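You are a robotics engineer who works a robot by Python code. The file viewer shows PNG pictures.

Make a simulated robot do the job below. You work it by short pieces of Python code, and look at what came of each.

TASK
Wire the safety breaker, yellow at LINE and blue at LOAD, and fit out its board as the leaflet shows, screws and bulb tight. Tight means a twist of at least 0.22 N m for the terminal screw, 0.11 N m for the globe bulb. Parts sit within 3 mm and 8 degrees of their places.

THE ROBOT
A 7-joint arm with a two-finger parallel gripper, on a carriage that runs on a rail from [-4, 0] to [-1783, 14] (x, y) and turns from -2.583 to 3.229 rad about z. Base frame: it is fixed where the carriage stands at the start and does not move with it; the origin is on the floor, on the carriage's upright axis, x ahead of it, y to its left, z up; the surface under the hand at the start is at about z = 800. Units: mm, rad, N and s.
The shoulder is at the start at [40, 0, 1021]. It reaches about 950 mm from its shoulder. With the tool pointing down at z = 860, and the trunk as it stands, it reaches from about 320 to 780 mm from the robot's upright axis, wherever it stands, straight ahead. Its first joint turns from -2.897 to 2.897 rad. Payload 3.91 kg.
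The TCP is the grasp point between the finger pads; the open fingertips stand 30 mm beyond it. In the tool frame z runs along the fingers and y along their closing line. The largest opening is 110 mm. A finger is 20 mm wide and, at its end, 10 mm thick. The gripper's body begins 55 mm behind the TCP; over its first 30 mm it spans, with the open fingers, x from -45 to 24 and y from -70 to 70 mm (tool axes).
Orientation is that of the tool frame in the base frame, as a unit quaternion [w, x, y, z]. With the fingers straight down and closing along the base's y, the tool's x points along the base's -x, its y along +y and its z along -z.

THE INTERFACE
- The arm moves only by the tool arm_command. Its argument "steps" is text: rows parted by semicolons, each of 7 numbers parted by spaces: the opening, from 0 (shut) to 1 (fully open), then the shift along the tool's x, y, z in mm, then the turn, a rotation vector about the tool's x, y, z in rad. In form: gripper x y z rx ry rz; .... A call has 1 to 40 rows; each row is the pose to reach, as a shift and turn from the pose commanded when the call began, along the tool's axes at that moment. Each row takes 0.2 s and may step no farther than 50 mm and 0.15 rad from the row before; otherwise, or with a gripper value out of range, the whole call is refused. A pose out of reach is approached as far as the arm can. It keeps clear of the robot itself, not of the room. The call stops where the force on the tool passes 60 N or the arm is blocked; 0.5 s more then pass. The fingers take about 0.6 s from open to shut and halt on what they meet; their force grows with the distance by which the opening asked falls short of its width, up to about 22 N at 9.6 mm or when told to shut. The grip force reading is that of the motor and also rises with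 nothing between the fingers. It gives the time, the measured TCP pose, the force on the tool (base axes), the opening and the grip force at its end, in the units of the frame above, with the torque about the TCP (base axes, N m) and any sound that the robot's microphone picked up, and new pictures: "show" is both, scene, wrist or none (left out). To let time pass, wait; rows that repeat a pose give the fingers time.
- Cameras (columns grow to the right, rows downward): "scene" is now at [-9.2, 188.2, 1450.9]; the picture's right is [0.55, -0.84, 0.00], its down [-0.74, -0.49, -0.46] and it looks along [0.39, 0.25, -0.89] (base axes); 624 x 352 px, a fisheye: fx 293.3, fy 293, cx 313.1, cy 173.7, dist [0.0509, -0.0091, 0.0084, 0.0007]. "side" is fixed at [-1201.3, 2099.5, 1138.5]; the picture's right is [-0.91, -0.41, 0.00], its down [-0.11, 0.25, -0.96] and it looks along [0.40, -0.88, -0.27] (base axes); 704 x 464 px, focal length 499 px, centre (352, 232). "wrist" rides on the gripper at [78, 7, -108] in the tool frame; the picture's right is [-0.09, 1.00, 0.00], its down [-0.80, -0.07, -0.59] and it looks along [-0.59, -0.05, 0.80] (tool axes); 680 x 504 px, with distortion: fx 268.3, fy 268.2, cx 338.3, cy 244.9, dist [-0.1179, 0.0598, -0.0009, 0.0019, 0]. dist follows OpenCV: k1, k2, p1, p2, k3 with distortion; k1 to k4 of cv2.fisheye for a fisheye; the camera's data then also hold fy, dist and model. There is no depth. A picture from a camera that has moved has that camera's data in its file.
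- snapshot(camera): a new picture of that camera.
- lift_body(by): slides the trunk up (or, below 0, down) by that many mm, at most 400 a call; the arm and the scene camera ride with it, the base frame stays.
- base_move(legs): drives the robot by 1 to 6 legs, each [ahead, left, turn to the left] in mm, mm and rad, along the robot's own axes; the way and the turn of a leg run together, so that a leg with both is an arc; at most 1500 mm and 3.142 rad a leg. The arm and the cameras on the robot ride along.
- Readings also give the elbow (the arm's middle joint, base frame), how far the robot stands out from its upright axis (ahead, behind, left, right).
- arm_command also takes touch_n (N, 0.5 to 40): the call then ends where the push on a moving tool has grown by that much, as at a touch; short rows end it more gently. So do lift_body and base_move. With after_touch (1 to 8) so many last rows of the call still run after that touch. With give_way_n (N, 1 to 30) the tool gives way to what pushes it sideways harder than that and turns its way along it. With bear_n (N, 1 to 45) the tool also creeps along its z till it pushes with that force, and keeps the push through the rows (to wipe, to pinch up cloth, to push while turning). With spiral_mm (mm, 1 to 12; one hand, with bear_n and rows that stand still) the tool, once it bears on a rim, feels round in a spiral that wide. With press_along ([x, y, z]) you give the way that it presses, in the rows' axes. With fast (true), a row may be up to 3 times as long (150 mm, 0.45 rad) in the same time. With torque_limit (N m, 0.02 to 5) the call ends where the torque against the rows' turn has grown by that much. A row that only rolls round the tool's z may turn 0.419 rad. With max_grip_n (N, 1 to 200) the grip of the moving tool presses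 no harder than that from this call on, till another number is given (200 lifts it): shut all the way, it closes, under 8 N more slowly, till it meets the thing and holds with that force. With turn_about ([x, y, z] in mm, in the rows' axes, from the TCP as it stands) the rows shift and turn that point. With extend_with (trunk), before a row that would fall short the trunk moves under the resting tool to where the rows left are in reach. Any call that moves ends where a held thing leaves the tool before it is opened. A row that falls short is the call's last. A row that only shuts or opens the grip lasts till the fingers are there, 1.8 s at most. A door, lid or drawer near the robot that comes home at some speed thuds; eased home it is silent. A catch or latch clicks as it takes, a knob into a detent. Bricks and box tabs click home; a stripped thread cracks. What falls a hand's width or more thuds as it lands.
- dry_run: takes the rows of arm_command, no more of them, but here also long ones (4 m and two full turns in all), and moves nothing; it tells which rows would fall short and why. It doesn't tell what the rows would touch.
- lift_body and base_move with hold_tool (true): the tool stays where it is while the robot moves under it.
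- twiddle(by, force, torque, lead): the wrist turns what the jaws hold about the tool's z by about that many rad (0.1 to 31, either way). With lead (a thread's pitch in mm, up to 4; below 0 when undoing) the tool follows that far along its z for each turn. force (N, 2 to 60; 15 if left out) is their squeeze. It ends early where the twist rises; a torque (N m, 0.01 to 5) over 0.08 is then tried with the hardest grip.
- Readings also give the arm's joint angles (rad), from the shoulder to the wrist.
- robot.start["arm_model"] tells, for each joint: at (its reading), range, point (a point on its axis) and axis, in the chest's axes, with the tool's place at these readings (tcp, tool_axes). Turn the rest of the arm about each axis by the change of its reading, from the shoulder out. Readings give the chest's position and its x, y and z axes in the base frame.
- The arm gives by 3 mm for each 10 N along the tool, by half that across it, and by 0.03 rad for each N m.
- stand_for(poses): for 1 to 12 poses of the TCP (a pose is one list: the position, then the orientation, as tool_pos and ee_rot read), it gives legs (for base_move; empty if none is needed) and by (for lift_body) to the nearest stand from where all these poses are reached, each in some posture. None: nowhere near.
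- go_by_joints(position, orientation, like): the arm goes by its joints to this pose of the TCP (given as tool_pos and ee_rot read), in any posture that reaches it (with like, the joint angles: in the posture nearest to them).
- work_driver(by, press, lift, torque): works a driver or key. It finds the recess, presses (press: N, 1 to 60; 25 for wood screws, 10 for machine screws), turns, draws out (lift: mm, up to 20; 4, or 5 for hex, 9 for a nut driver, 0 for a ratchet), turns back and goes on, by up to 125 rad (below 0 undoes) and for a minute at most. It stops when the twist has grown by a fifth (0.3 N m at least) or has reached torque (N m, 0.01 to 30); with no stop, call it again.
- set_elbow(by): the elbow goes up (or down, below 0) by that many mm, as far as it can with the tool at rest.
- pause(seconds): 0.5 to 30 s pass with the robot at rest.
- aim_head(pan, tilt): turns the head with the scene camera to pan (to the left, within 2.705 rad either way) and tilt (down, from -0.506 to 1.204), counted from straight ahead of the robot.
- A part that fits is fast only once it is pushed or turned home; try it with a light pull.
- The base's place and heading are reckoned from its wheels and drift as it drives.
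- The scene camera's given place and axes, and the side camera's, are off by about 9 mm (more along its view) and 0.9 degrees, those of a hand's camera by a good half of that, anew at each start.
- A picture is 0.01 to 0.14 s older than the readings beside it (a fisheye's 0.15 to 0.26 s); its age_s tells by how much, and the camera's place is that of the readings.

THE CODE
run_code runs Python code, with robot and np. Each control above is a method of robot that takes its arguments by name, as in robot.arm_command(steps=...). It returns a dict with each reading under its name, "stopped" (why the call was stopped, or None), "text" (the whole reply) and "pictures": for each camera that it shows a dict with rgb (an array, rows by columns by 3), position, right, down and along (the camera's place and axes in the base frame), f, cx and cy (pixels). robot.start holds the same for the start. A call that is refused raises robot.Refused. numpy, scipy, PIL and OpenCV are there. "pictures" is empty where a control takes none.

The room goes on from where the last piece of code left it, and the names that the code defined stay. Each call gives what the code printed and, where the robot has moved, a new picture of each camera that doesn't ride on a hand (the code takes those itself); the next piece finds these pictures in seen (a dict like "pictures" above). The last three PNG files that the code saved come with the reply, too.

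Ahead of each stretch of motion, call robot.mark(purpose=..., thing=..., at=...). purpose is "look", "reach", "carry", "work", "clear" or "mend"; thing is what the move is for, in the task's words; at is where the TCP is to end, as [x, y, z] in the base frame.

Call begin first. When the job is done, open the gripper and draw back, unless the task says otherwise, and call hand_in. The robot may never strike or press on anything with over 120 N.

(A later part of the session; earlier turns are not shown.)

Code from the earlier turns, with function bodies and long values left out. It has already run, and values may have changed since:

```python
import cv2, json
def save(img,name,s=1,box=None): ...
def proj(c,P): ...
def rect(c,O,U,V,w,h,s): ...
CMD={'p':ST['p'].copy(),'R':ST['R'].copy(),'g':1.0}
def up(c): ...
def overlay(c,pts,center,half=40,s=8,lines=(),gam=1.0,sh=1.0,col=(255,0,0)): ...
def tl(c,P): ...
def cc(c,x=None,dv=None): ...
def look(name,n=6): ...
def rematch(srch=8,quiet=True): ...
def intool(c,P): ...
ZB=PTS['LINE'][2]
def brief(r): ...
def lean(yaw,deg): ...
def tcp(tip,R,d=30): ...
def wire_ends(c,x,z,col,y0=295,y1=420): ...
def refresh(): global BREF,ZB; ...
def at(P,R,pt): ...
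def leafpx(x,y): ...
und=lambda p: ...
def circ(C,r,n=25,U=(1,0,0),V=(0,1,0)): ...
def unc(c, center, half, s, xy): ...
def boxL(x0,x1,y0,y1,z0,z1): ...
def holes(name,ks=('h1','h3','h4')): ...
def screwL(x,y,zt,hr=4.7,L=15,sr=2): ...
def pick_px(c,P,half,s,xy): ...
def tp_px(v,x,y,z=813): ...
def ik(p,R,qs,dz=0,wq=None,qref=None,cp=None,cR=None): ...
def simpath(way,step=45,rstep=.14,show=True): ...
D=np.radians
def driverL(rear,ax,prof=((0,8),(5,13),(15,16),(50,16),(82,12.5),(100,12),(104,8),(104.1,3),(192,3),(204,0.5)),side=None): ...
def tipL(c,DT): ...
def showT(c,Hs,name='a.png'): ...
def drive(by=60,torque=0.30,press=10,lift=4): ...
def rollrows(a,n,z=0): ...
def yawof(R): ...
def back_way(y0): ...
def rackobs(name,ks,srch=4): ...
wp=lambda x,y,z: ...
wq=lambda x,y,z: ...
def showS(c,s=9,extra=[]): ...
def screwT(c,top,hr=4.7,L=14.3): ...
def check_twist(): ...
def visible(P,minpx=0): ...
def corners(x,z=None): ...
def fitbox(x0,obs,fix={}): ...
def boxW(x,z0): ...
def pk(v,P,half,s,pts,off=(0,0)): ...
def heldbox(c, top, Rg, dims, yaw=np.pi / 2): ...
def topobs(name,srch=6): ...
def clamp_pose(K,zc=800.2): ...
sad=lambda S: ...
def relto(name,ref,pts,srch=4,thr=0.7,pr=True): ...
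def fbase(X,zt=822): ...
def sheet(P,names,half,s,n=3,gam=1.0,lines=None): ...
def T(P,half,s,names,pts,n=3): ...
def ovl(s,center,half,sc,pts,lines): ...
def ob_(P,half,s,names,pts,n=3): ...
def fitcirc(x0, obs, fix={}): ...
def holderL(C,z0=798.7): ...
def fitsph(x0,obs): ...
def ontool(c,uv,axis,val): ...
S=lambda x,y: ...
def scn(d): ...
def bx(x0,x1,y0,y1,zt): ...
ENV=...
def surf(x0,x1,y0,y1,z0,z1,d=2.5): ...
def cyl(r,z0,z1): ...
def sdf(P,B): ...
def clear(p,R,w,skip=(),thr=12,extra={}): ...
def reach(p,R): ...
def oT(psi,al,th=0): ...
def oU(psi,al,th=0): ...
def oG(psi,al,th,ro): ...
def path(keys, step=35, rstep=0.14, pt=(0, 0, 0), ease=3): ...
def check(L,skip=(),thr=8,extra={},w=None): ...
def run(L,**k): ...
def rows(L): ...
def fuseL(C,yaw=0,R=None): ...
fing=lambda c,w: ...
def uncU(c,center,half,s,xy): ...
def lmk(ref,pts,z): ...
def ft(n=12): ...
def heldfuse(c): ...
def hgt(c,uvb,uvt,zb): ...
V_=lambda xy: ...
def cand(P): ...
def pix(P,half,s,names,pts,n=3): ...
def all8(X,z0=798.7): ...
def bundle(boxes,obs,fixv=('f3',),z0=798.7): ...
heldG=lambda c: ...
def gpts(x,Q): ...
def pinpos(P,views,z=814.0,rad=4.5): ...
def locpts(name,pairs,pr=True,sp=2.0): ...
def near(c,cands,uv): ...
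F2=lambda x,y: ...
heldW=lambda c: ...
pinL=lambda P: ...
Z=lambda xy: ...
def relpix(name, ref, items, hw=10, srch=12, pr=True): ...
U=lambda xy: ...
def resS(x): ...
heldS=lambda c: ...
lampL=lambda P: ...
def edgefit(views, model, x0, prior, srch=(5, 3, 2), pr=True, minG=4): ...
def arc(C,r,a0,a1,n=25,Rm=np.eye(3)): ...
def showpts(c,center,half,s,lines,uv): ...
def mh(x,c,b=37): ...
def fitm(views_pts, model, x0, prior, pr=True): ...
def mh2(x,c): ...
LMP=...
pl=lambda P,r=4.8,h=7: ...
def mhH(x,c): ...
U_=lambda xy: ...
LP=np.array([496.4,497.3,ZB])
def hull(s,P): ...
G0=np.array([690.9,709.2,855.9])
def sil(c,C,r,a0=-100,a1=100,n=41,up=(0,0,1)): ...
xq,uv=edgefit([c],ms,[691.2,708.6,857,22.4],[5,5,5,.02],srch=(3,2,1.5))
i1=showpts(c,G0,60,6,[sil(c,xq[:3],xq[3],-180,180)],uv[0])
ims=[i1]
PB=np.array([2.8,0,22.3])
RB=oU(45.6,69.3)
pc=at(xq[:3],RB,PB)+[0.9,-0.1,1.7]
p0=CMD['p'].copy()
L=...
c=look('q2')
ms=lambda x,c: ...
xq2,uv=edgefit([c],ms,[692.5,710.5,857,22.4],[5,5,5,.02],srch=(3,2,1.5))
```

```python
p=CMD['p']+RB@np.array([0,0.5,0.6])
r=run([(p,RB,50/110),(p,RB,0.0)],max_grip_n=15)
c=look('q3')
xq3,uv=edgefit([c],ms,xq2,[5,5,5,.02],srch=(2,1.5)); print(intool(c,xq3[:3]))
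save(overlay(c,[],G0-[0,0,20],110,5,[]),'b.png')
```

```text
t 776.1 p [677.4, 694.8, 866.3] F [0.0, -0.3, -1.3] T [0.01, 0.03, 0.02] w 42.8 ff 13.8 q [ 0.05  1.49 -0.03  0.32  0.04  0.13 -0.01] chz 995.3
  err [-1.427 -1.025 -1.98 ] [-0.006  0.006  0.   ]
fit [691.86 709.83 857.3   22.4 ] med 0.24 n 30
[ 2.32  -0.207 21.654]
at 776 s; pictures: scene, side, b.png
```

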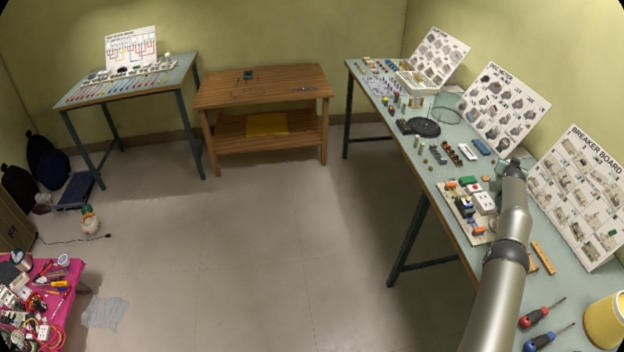

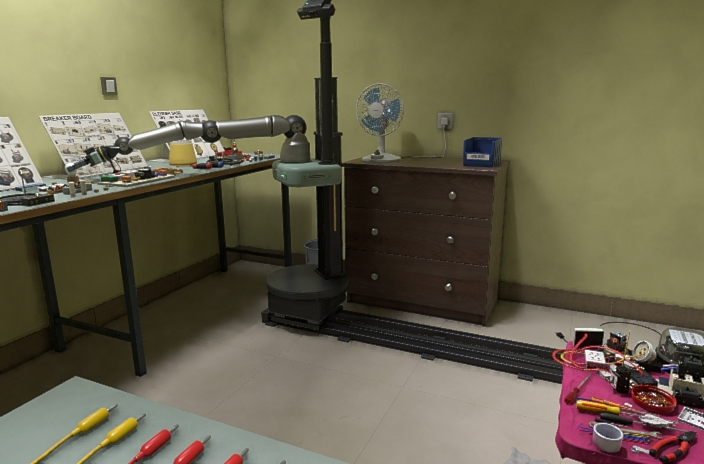

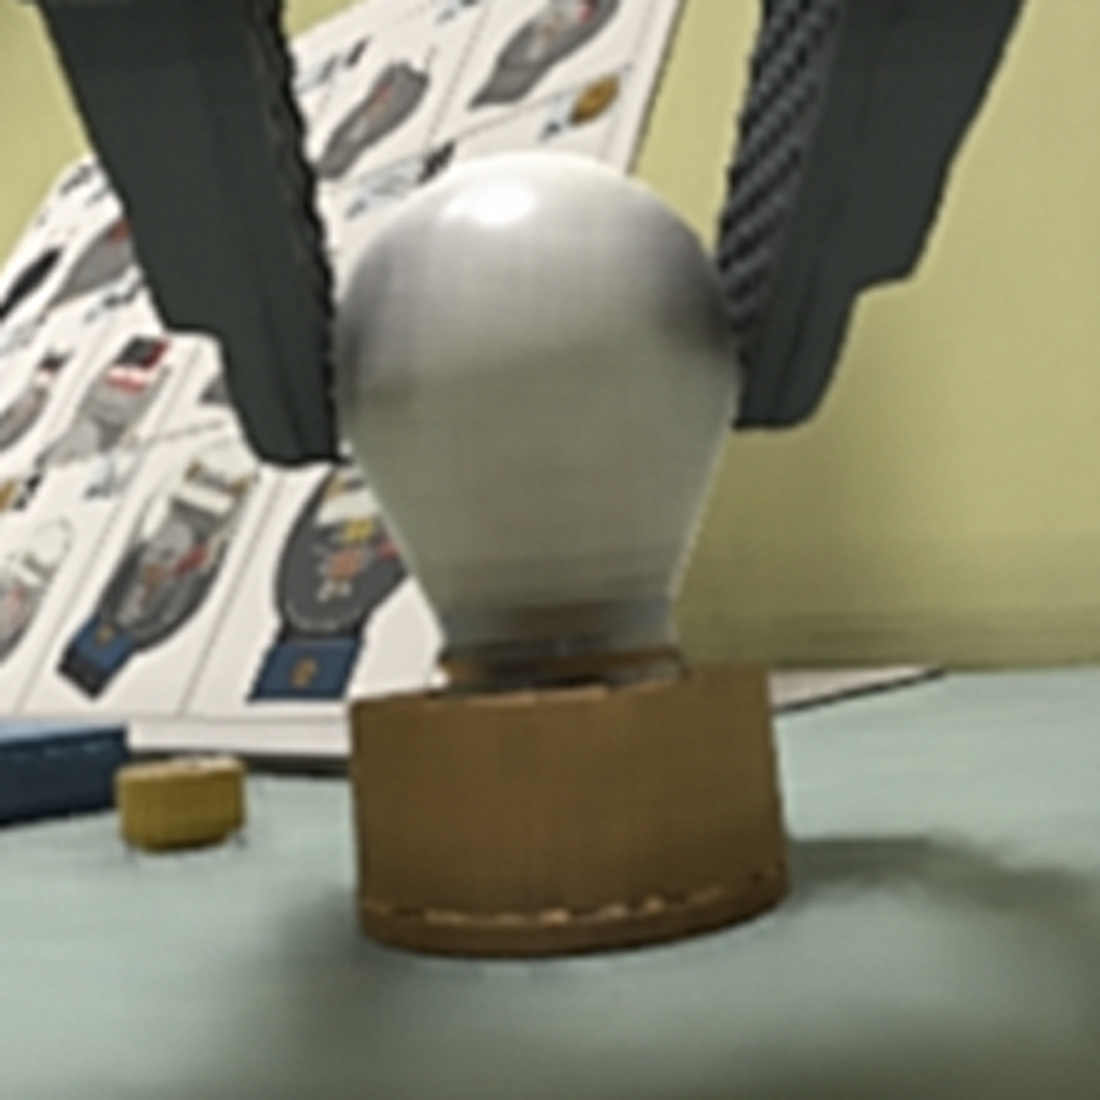

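```python
robot.mark(purpose='carry',thing='globe bulb',at=[482,482,893])
p0=CMD['p'].copy()
r=run([(p0+[0,0,z],RB,0) for z in(3,8,15,23,31,37)])
c=look('q4')
save(overlay(c,[],tl(c,[2,0,21])-[0,0,38],120,4,[]),'b.png')
```

```text
t 777.7 p [678.9, 696.1, 905.1] F [-0.6, 0.6, -0.4] T [-0.01, 0.02, -0.01] w 42.8 ff 13.6 q [ 0.05  1.41 -0.03  0.39  0.04  0.15 -0.01] chz 995.3
  err [ 0.073  0.275 -0.18 ] [-0.006  0.006  0.   ]
at 778 s; pictures: scene, side, b.png
```

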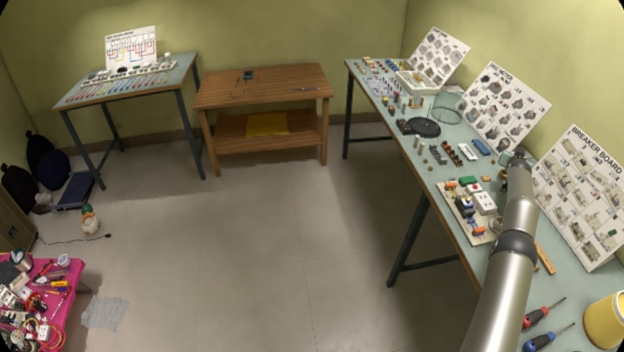

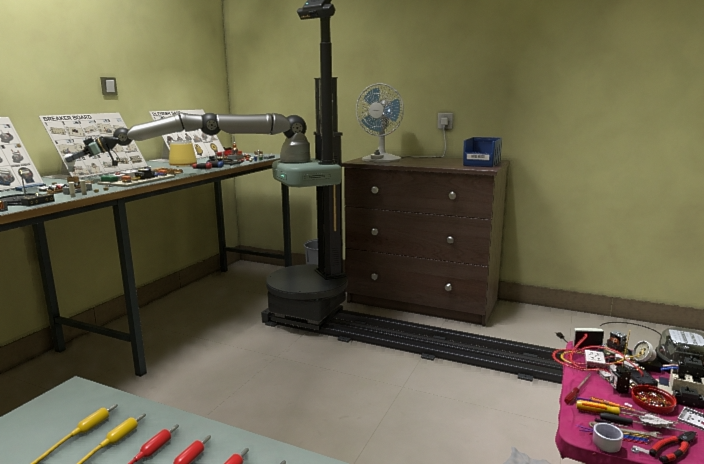

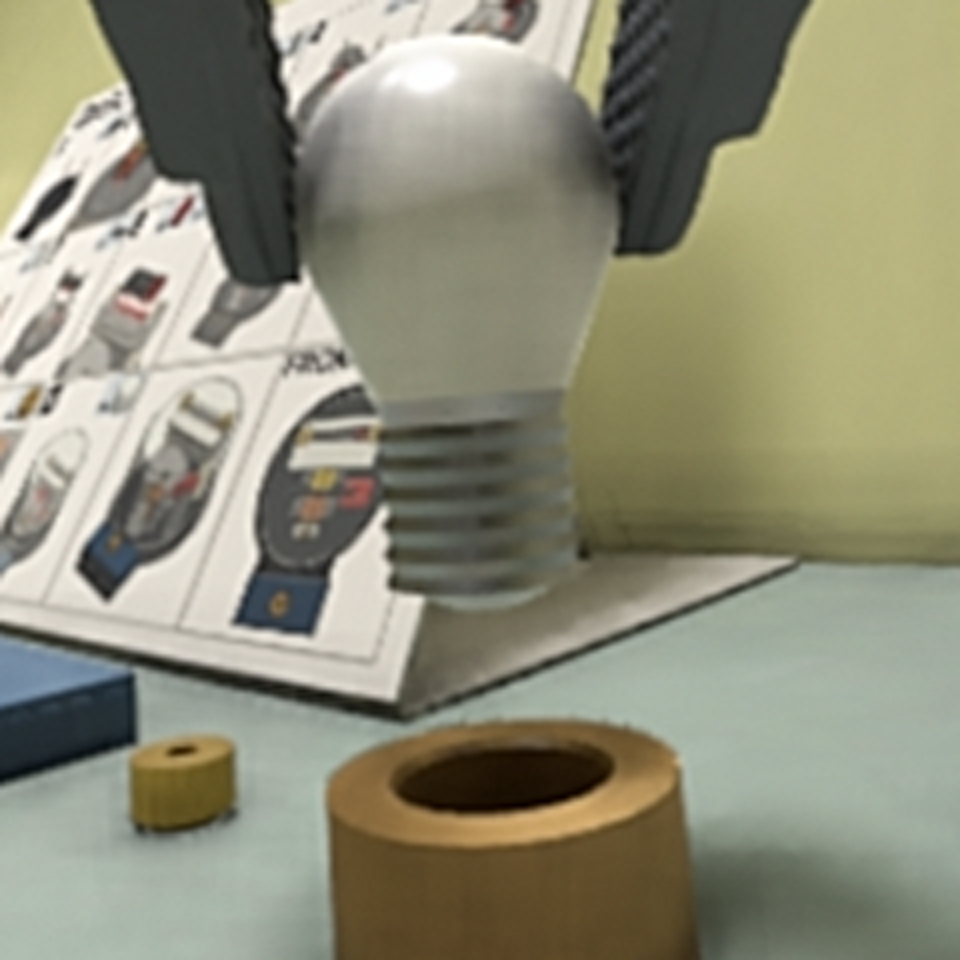

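```python
GB=np.array([2.3,-0.1,21.0]); Gw=tl(c,GB); lat=np.array([np.sin(D(45.6)),-np.cos(D(45.6)),0])
def prof(c,Gw,s=10,w=40,up=30,dn=90):
    v=Gw-c['position']; v[2]=0; v/=np.linalg.norm(v); lat=np.array([v[1],-v[0],0])
    im=rect(c,Gw-w*lat+[0,0,up],lat,np.array([0,0,-1.]),2*w,up+dn,s)
    if im.ndim==2: im=np.dstack([im]*3)
    im=np.ascontiguousarray(np.clip(im,0,255).astype(np.uint8))
    for z in range(0,up+dn,10): cv2.line(im,(0,z*s),(25,z*s),(255,0,0),1); cv2.putText(im,str(up-z),(28,z*s+4),0,.45,(255,0,0),1); cv2.line(im,(w*s-6,z*s),(w*s+6,z*s),(255,0,0),1)
    cv2.line(im,(w*s,0),(w*s,(up+dn)*s),(255,0,0),1)
    return im
save(prof(c,Gw),'a.png'); print(Gw,c['position'])
upB=c['tR'].T@np.array([0,0,1.])
holdB=np.vstack([GB+arc((0,0,z),r_,0,360,16)@c['tR'] for z,r_ in((0,22),(-30,13),(-52,13),(-56,6))])
for k in('bulb',): ENV.pop(k,None)
HM=np.array([496.4,497.3,843.8])
g0=CMD['p']+RB@GB
keys=[[*g0,45.6,69.3,0,0,0],[650,665,920,45.6,69.3,0,0,0],[560,567,927,45.3,69.3,0,0,0],[HM[0],HM[1],HM[2]+56+12,45,69.3,0,0,0]]
LC3=path(keys,step=28,rstep=0.12,pt=GB)
check(LC3,thr=25,extra={'held':holdB},w=43)
```

```text
[690.624 709.472 896.411] [581.896 612.306 869.972]
0 [671. 688. 914.] (729.3, 987) [ 0.1  1.3 -0.   0.6  0.   0.  -0. ] 0.0 []
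1 [654. 670. 925.] (703.6, 997) [ 0.1  1.1  0.   0.9  0.  -0.1 -0. ] 0.0 []
2 [635. 650. 930.] (676.2, 1002) [ 0.1  1.   0.   1.1  0.  -0.2 -0. ] 0.0 []
3 [616. 629. 932.] (648.4, 1005) [ 0.1  1.   0.   1.2  0.  -0.3 -0. ] 0.0 []
4 [597. 609. 934.] (620.6, 1007) [ 0.1  0.9  0.   1.4  0.  -0.3 -0. ] 0.0 []
5 [578. 588. 935.] (592.8, 1008) [ 0.1  0.8  0.   1.5  0.  -0.4 -0. ] 0.0 []
6 [559. 568. 936.] (564.9, 1009) [ 0.1  0.8  0.   1.6  0.  -0.5 -0. ] 0.0 []
7 [541. 547. 936.] (537.0, 1009) [ 0.1  0.7  0.   1.7  0.  -0.5 -0. ] 0.0 []
8 [522. 527. 934.] (509.3, 1007) [ 0.1  0.7  0.   1.8  0.  -0.6 -0. ] 0.0 []
9 [503. 506. 930.] (481.8, 1002) [ 0.1  0.6  0.   1.9  0.  -0.6 -0. ] 0.0 [(20.2, 'held', 'htube')]
10 [491. 493. 925.] (464.2, 998) [ 0.1  0.6  0.   2.   0.  -0.7 -0. ] 0.0 [(15.7, 'held', 'htube')]
11 [485. 486. 922.] (454.9, 995) [ 0.1  0.6  0.   2.   0.  -0.7 -0. ] 0.0 [(12.8, 'held', 'htube')]
12 [483. 484. 921.] (451.8, 994) [ 0.1  0.6  0.   2.   0.  -0.7 -0. ] 0.0 [(11.8, 'held', 'htube')]
every row is in reach
at 778 s; pictures: scene, side, a.png
```

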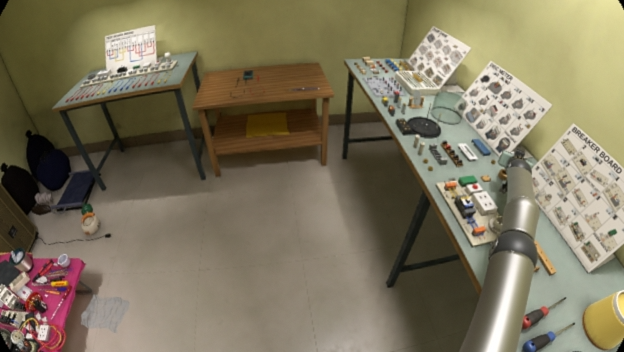

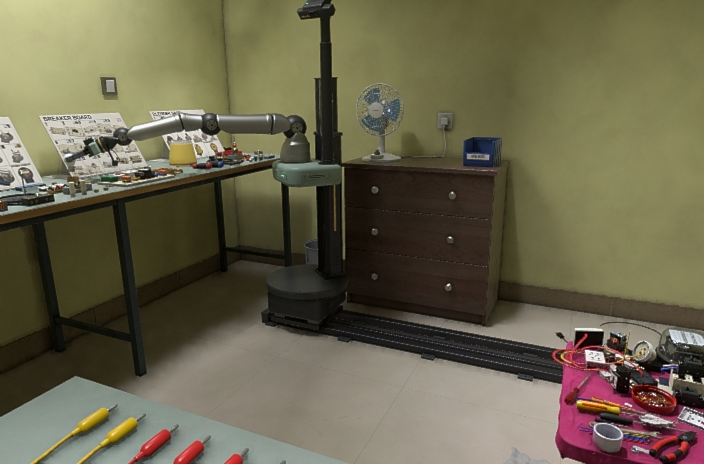

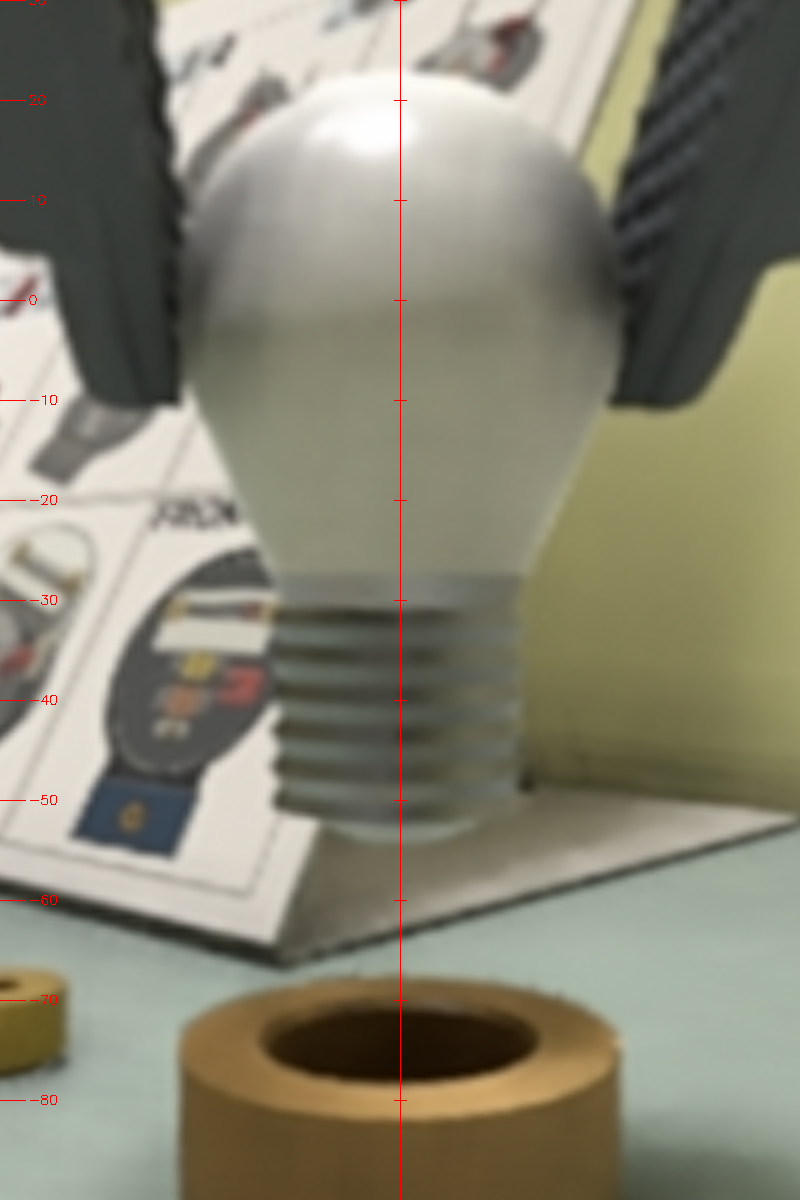

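```python
keys[-1][2]=HM[2]+54+9
LC3=path(keys,step=28,rstep=0.12,pt=GB)
r=run(LC3)
c=look('q5')
save(np.rot90(c['rgb'],2).copy(),'a.png',2)
save(prof(c,tl(c,GB),s=8,w=50,up=30,dn=110),'b.png')
```

```text
t 780.9 p [483.0, 484.2, 915.3] F [0.0, 0.3, -0.6] T [0.02, 0.03, 0.03] w 42.8 ff 13.9 q [ 0.08  0.61  0.02  2.04  0.   -0.72 -0.01] chz 995.3
  err [-0.014  0.145 -1.074] [-0.001 -0.    -0.   ]
at 781 s; pictures: scene, side, a.png, b.png
```

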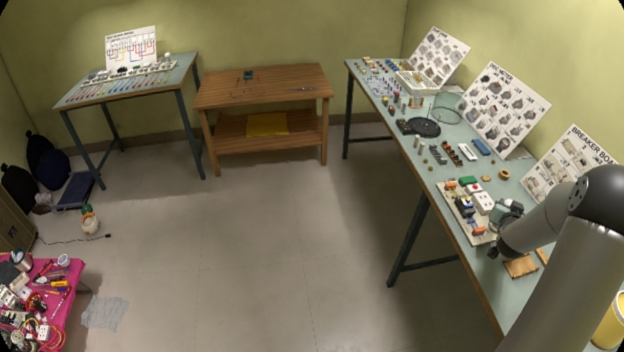

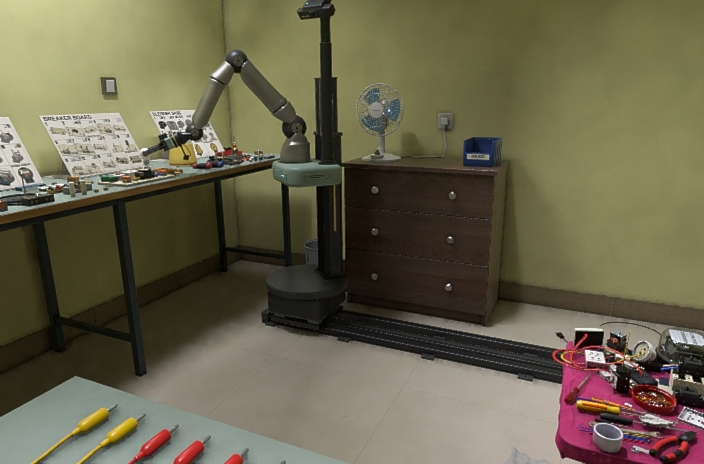

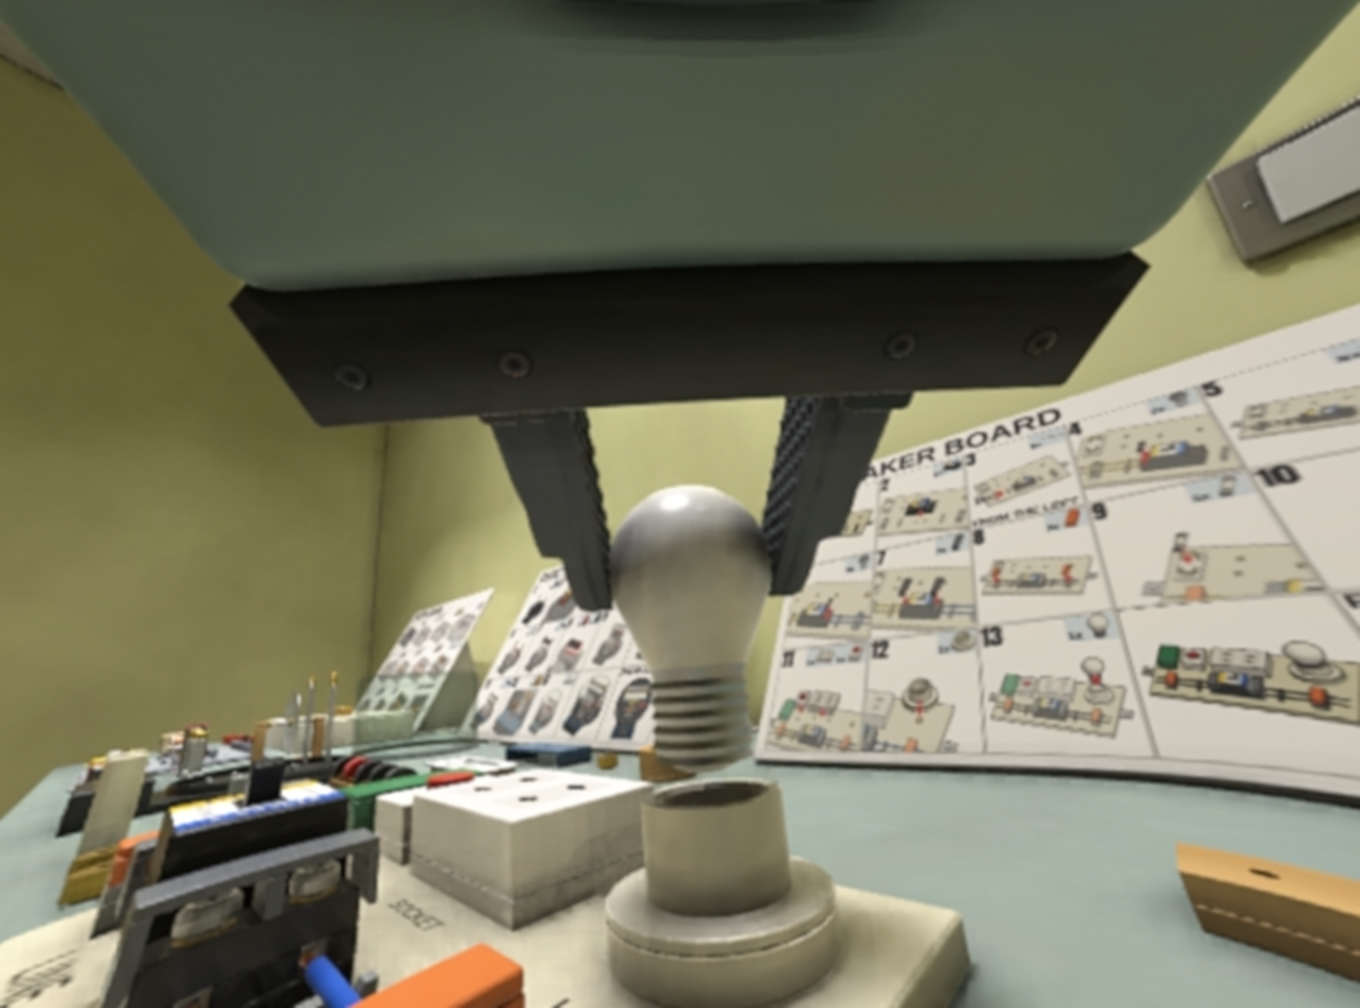

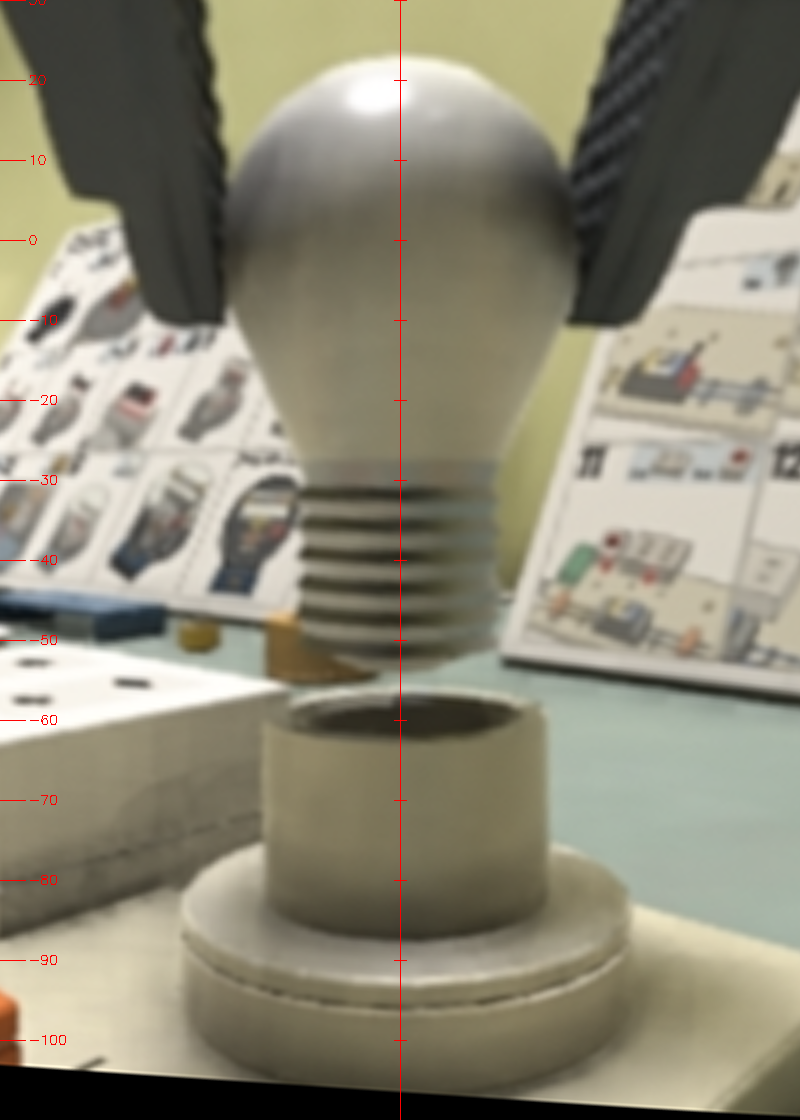

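```python
PTS=[(469.75,548.4,838),(469.75,548.4,ZB),(469.9,622.7,838),(540.1,455.7,ZB),(435.5,483,831.5),(524,548.3,838)]
ims=[]
for k in ['q5','p8','p4']:
    ims.append(np.hstack([overlay(cc(k),[np.array(P)],P,15,10,[],gam=.8) for P in PTS]))
save(np.vstack(ims),'a.png')
c=relpix('q5','p4',[((457,578.5,ZB),(0,0,1),10),((457,592,ZB),(0,0,1),10),((469.75,552,812),(-1,0,0),7),((469.75,552,834),(-1,0,0),6),((538,458,ZB),(0,0,1),7),((416,575,850),(0,0,1),12)])
print(tl(c,GB))
```

```text
q5 dv [-0.    -0.002  0.002 -1.08  -1.413 -1.213] [0.1, 0.3, 0.1, 0.2] tp-cmd [-2.1   -0.049 -2.744]
[494.298 497.281 904.094]
at 781 s; pictures: a.png
```

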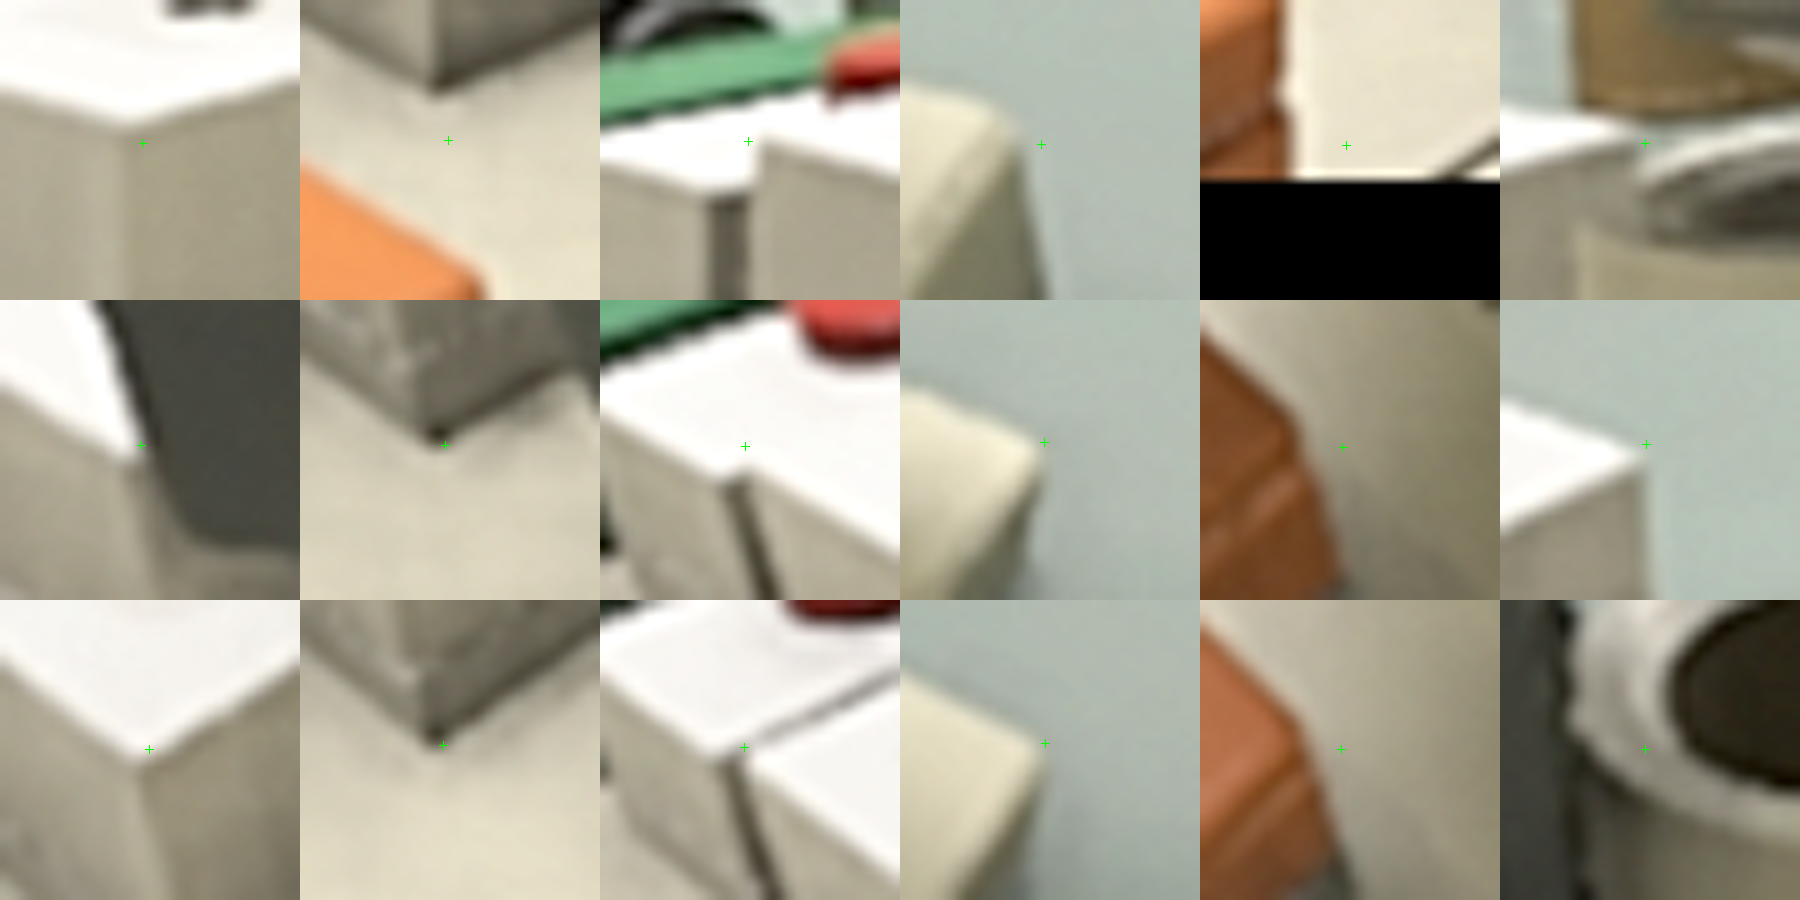

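```python
c=cc('q5'); c8=cc('p8')
def pp(c,Gw,xy,s=8,w=50,up=30):
    v=Gw-c['position']; v[2]=0; v/=np.linalg.norm(v); lat=np.array([v[1],-v[0],0]); return proj(c,Gw+(xy[0]/s-w)*lat+[0,0,up-xy[1]/s])
c0=cc('q5',None,np.zeros(6)); G5=tl(c0,GB)
A=[(0,pp(c0,G5,q)) for q in [(263,716),(548,716),(405,742),(405,687)]]+[(2,pp(c0,G5,q)) for q in [(181,912),(632,912),(405,985)]]+[(3,pp(c0,G5,(405,941)))]+[(1,pp(c0,G5,q)) for q in [(250,1068),(560,1068)]]
U_=lambda xy:unc(c8,LP+[0,0,15],100,5,xy)
B=[(0,U_(q)) for q in [(324,368),(495,275),(656,362),(495,453)]]+[(2,U_(q)) for q in [(257,555),(740,545),(495,685)]]+[(1,U_((497,770)))]+[(3,U_((495,620)))]
xH=fitm([(c,A),(c8,B)],mh2,[*LP,17.8,27.6,33.7,11.8],[2,2,2,.3,.3,1,1])
print('top',xH[2]+xH[5])
save(np.hstack([overlay(k,[],LP+[0,0,20],75,6,[m[::15] for m in mh2(xH,k)],gam=.8) for k in(c,c8)]),'a.png')
print(tl(c,GB),tl(c,GB-51*upB),c['tR']@upB)
```

```text
fit [495.65 497.32 811.87  17.82  28.04  33.14  11.4 ] [-0.2  0.2  0.9  0.8 -0.2 -0.2 -0.4  0.3 -0.2  0.4 -0.  -0.1 -0.1 -0.3  0.8 -0.5  1.2 -0.1 -0.1]
top 845.0156425668738
[494.298 497.281 904.094] [494.692 497.528 853.096] [-0.008 -0.005  1.   ]
at 781 s; pictures: a.png
```

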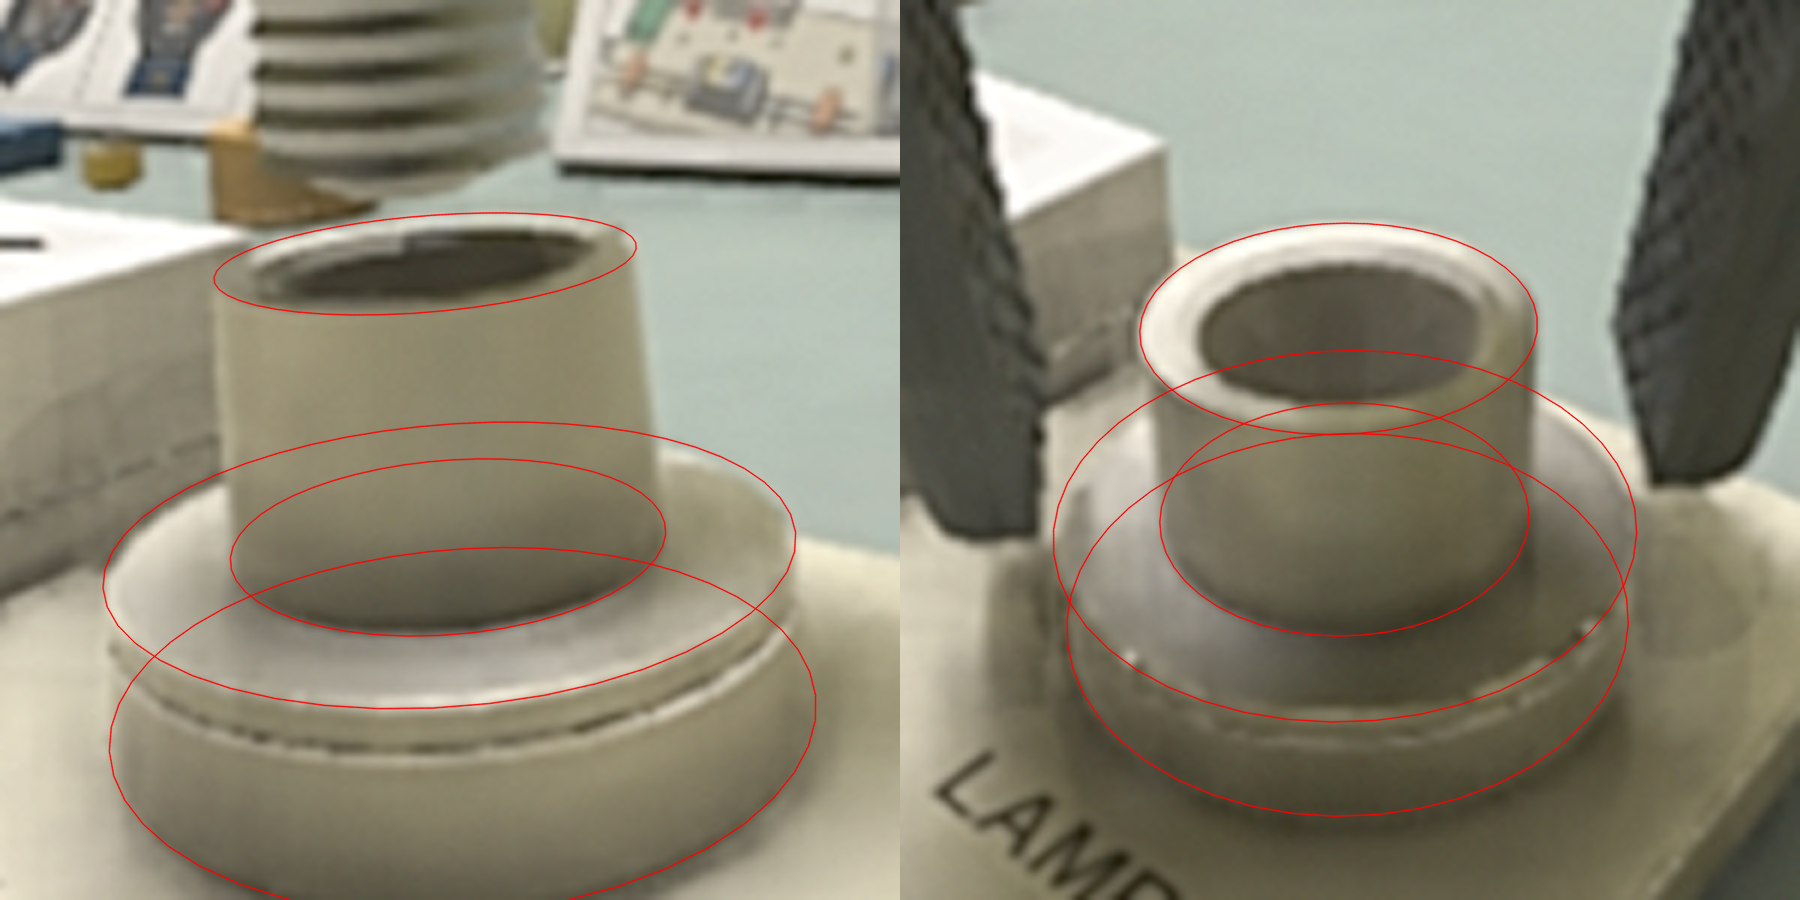

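```python
RQ=CMD['R'].copy(); p0=CMD['p']+[1.5,-0.3,0]
r=run([(p0+[0,0,-z],RQ,0) for z in(1.5,4,7,10,13,16,19,22,25,28)],touch_n=4)
c=look('q6')
LMQ=[((457,578.5,ZB),(0,0,1),10),((469.75,552,812),(-1,0,0),7),((469.75,552,834),(-1,0,0),6),((538,458,ZB),(0,0,1),7),((416,567,842),(0,-1,0),12),((480,481,822),(-1,-1,0),9),((690,690,812),(-1,-1,0),12),((760,500,850),(-1,0,.4),50)]
c=relpix('q6','q5',LMQ); print(tl(c,GB),'tip depth',845-tl(c,GB)[2]+54)
save(prof(c,tl(c,GB),s=8,w=50,up=30,dn=110),'b.png')
```

```text
t 783.1 p [482.7, 484.7, 898.9] F [0.0, 0.7, -0.6] T [0.05, 0.01, 0.04] w 42.8 ff 13.8 q [ 0.09  0.65  0.02  2.04 -0.   -0.75 -0.01] chz 995.2
  > stopped in row 9: the force on the tool changed by as much as was asked; the commanded pose now lies on the row's line, as far along as the tool got
  err [-1.814  0.945  0.   ] [-0.001 -0.002 -0.003]
q6 dv [-0.    -0.003  0.001 -0.592 -0.955 -1.995] [0.4, 0.4, 1.1, 0.3] tp-cmd [-2.484 -0.128 -1.862]
[495.45  496.875 887.515] tip depth 11.485479767413494
at 783 s; pictures: scene, side, b.png
```

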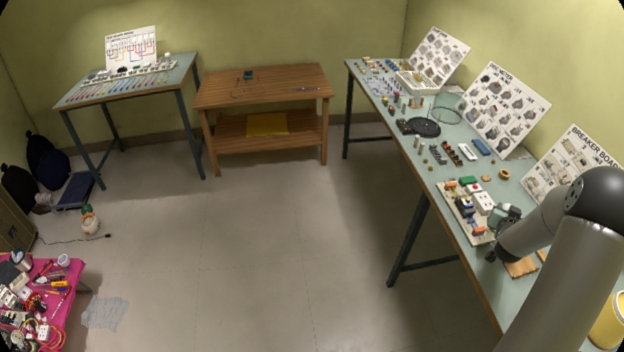

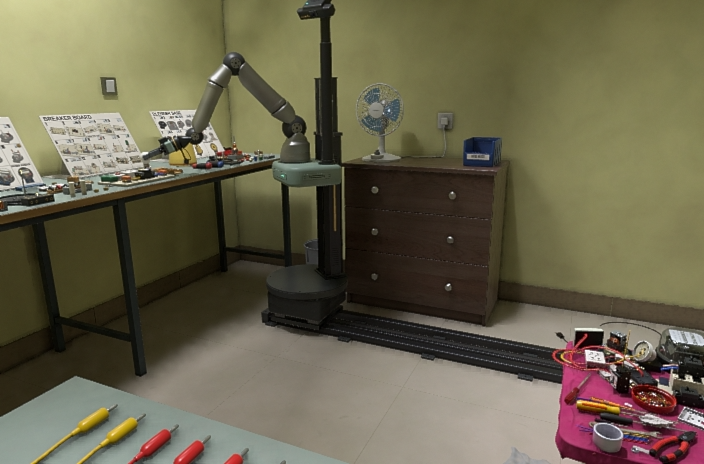

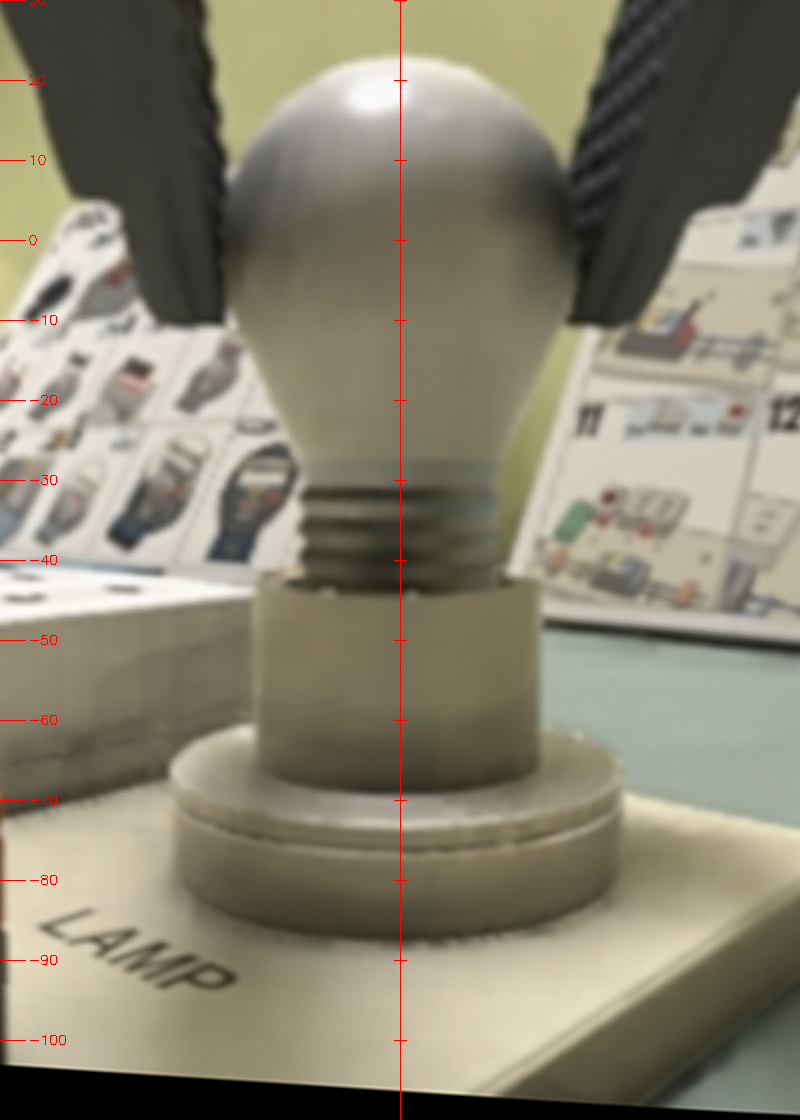

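```python
ENV['bulb']=np.array([495.7,497.3,np.pi/4,44,44,910.])
gc=CMD['p']+RQ@GB; print(gc,tl(c,GB))
RV=oU(45,0); ge=np.array([496.6,497.4,888.6]); GV=np.array([0,0,13.])
n=11; w=np.r_[.5,np.ones(n-3),.6,.2]; t=np.cumsum(w)/w.sum()
LV=[(at(gc+(ge-gc)*s,oU(45,69.3*(1-s)),GB+(GV-GB)*s),oU(45,69.3*(1-s)),60/110) for s in t]
check(LV,thr=8)
robot.mark(purpose='reach',thing='globe bulb',at=[float(x) for x in LV[-1][0]])
r=run([(CMD['p'].copy(),RQ,60/110)])
c=look('q7'); save(prof(c,tl(c,GB),s=6,w=50,up=30,dn=100),'a.png')
print(r['gripper_width'])
```

```text
[497.9   497.    889.326] [495.45  496.875 887.515]
0 [485. 484. 900.] (458.7, 985) [ 0.1  0.6  0.   2.  -0.  -0.6 -0. ] 0.0 [(6.4, 'f+', 'bulb')]
1 [487. 486. 901.] (473.3, 1010) [ 0.1  0.6  0.   2.  -0.  -0.4 -0. ] 0.0 [(6.5, 'f+', 'bulb')]
2 [488. 488. 902.] (491.0, 1032) [ 0.1  0.6  0.   1.9  0.  -0.2 -0. ] 0.0 [(6.6, 'f+', 'bulb')]
3 [489. 489. 903.] (511.3, 1053) [ 0.1  0.6  0.   1.8  0.  -0.  -0. ] 0.0 [(6.7, 'f+', 'bulb')]
4 [491. 491. 904.] (534.0, 1070) [ 0.1  0.6  0.   1.7  0.   0.2 -0. ] 0.0 [(6.9, 'f+', 'bulb')]
5 [492. 492. 904.] (558.7, 1084) [ 0.1  0.6  0.   1.6  0.   0.4 -0. ] 0.0 [(7.0, 'f+', 'bulb')]
6 [494. 494. 903.] (584.9, 1095) [ 0.1  0.7  0.   1.5  0.   0.6 -0. ] 0.0 [(7.1, 'f+', 'bulb')]
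7 [495. 495. 903.] (612.2, 1102) [ 0.1  0.7  0.   1.4  0.   0.8 -0. ] 0.0 [(7.2, 'f+', 'bulb')]
8 [496. 497. 902.] (640.1, 1106) [ 0.1  0.8  0.   1.2  0.   1.  -0. ] 0.0 [(7.3, 'f+', 'bulb')]
9 [496. 497. 902.] (657.0, 1107) [ 0.1  0.9 -0.   1.1  0.   1.1 -0. ] 0.0 [(7.4, 'f+', 'bulb')]
10 [497. 497. 902.] (662.6, 1107) [ 0.1  0.9 -0.   1.1  0.   1.2 -0. ] 0.0 [(7.4, 'f+', 'bulb')]
every row is in reach
t 783.7 p [482.7, 484.7, 898.9] F [0.2, 0.0, 0.5] T [0.0, -0.02, -0.02] w 60.1 ff 0.1 q [ 0.09  0.65  0.02  2.04 -0.   -0.75 -0.01] chz 995.3
  > mean force: [-0.04, -0.48, 0.12]
  err [-1.814  0.945  0.   ] [-0.001 -0.002 -0.003]
60.1
at 784 s; pictures: scene, side, a.png
```

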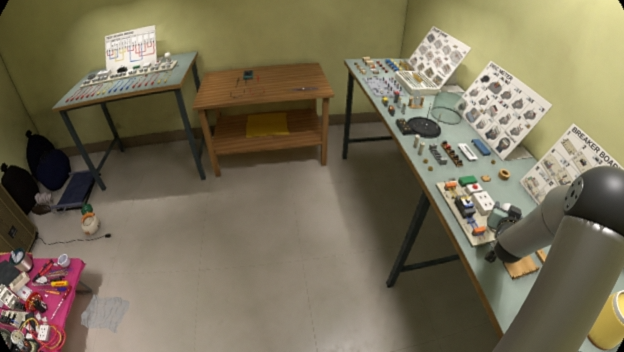

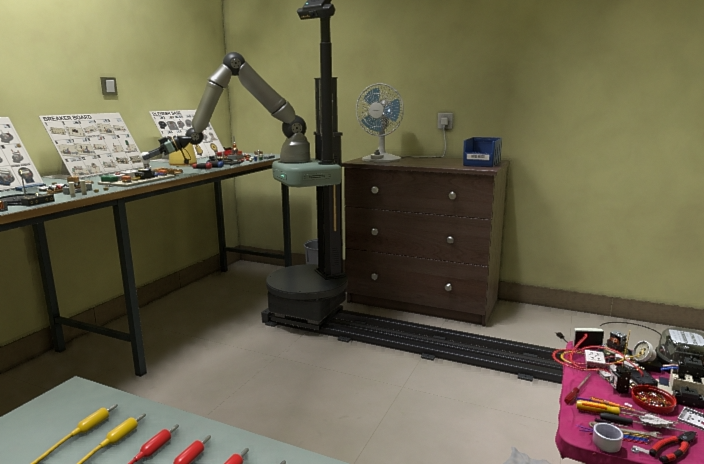

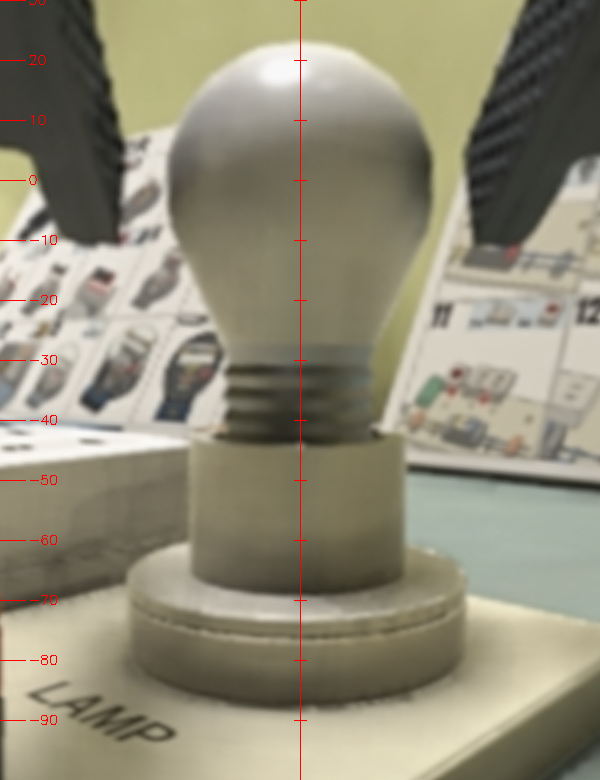

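```python
r=run(LV)
c=look('q8'); c=relto('q8','p4',[(P[0],P[1],P[2],h) for P,n,h in LMP])
G1=np.array([495.6,497.1,887.5])
ms2=lambda x,c:[(sil(c,x[:3],x[3],-100,100,41),0)]
xg,uv=edgefit([c],ms2,[*G1,22.2],[5,5,5,.02],srch=(4,2,1.5))
xg2,_=edgefit([c,relpix('q7','q5',LMQ)],ms2,[*G1,22.2],[5,5,5,1],srch=(3,2,1.5))
print(intool(c,xg[:3]),intool(c,xg2[:3]),intool(c,xH[:3]),c['tR'][:,2])
save(showpts(c,G1-[0,0,25],110,5,[sil(c,xg2[:3],xg2[3],-180,180)]+[m[::15] for m in mh2(xH,c)][:3],uv[0]),'b.png')
save(np.rot90(c['rgb'],2).copy(),'a.png',2)
```

```text
t 786.3 p [496.0, 496.7, 899.3] F [-0.5, -0.1, -0.2] T [-0.02, -0.02, 0.03] w 60.1 ff 0.1 q [ 0.07  0.88 -0.    1.09  0.    1.18 -0.  ] chz 995.3
  err [-0.6 -0.7 -2.3] [-0.003  0.003 -0.001]
q8 dv [-0.001  0.     0.003 -0.863 -0.563 -0.409] {0: (0.1, 0.99), 1: (0.2, 0.98), 2: (0.1, 0.99), 4: (0.1, 0.98), 5: (0.1, 0.97), 6: (0.3, 0.97), 7: (0.9, 0.87), 8: (0.3, 0.94)} tp [495.721 497.337 899.883] tp-cmd [-0.879 -0.063 -1.717]
fit [496.4  497.25 886.9   22.2 ] med 0.05 n 41
q7 dv [ 0.003 -0.005 -0.006 -0.937 -0.899 -2.229] [0.2, 0.5, 6.8, 3.7, 1.8] tp-cmd [-2.827 -0.069 -2.107]
fit [496.09 497.22 887.36  22.09] med 0.255 n 82
[-0.48  -0.516 12.984] [-0.234 -0.318 12.518] [-0.36   0.232 88.011] [-0.002 -0.005 -1.   ]
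at 786 s; pictures: scene, side, b.png, a.png
```

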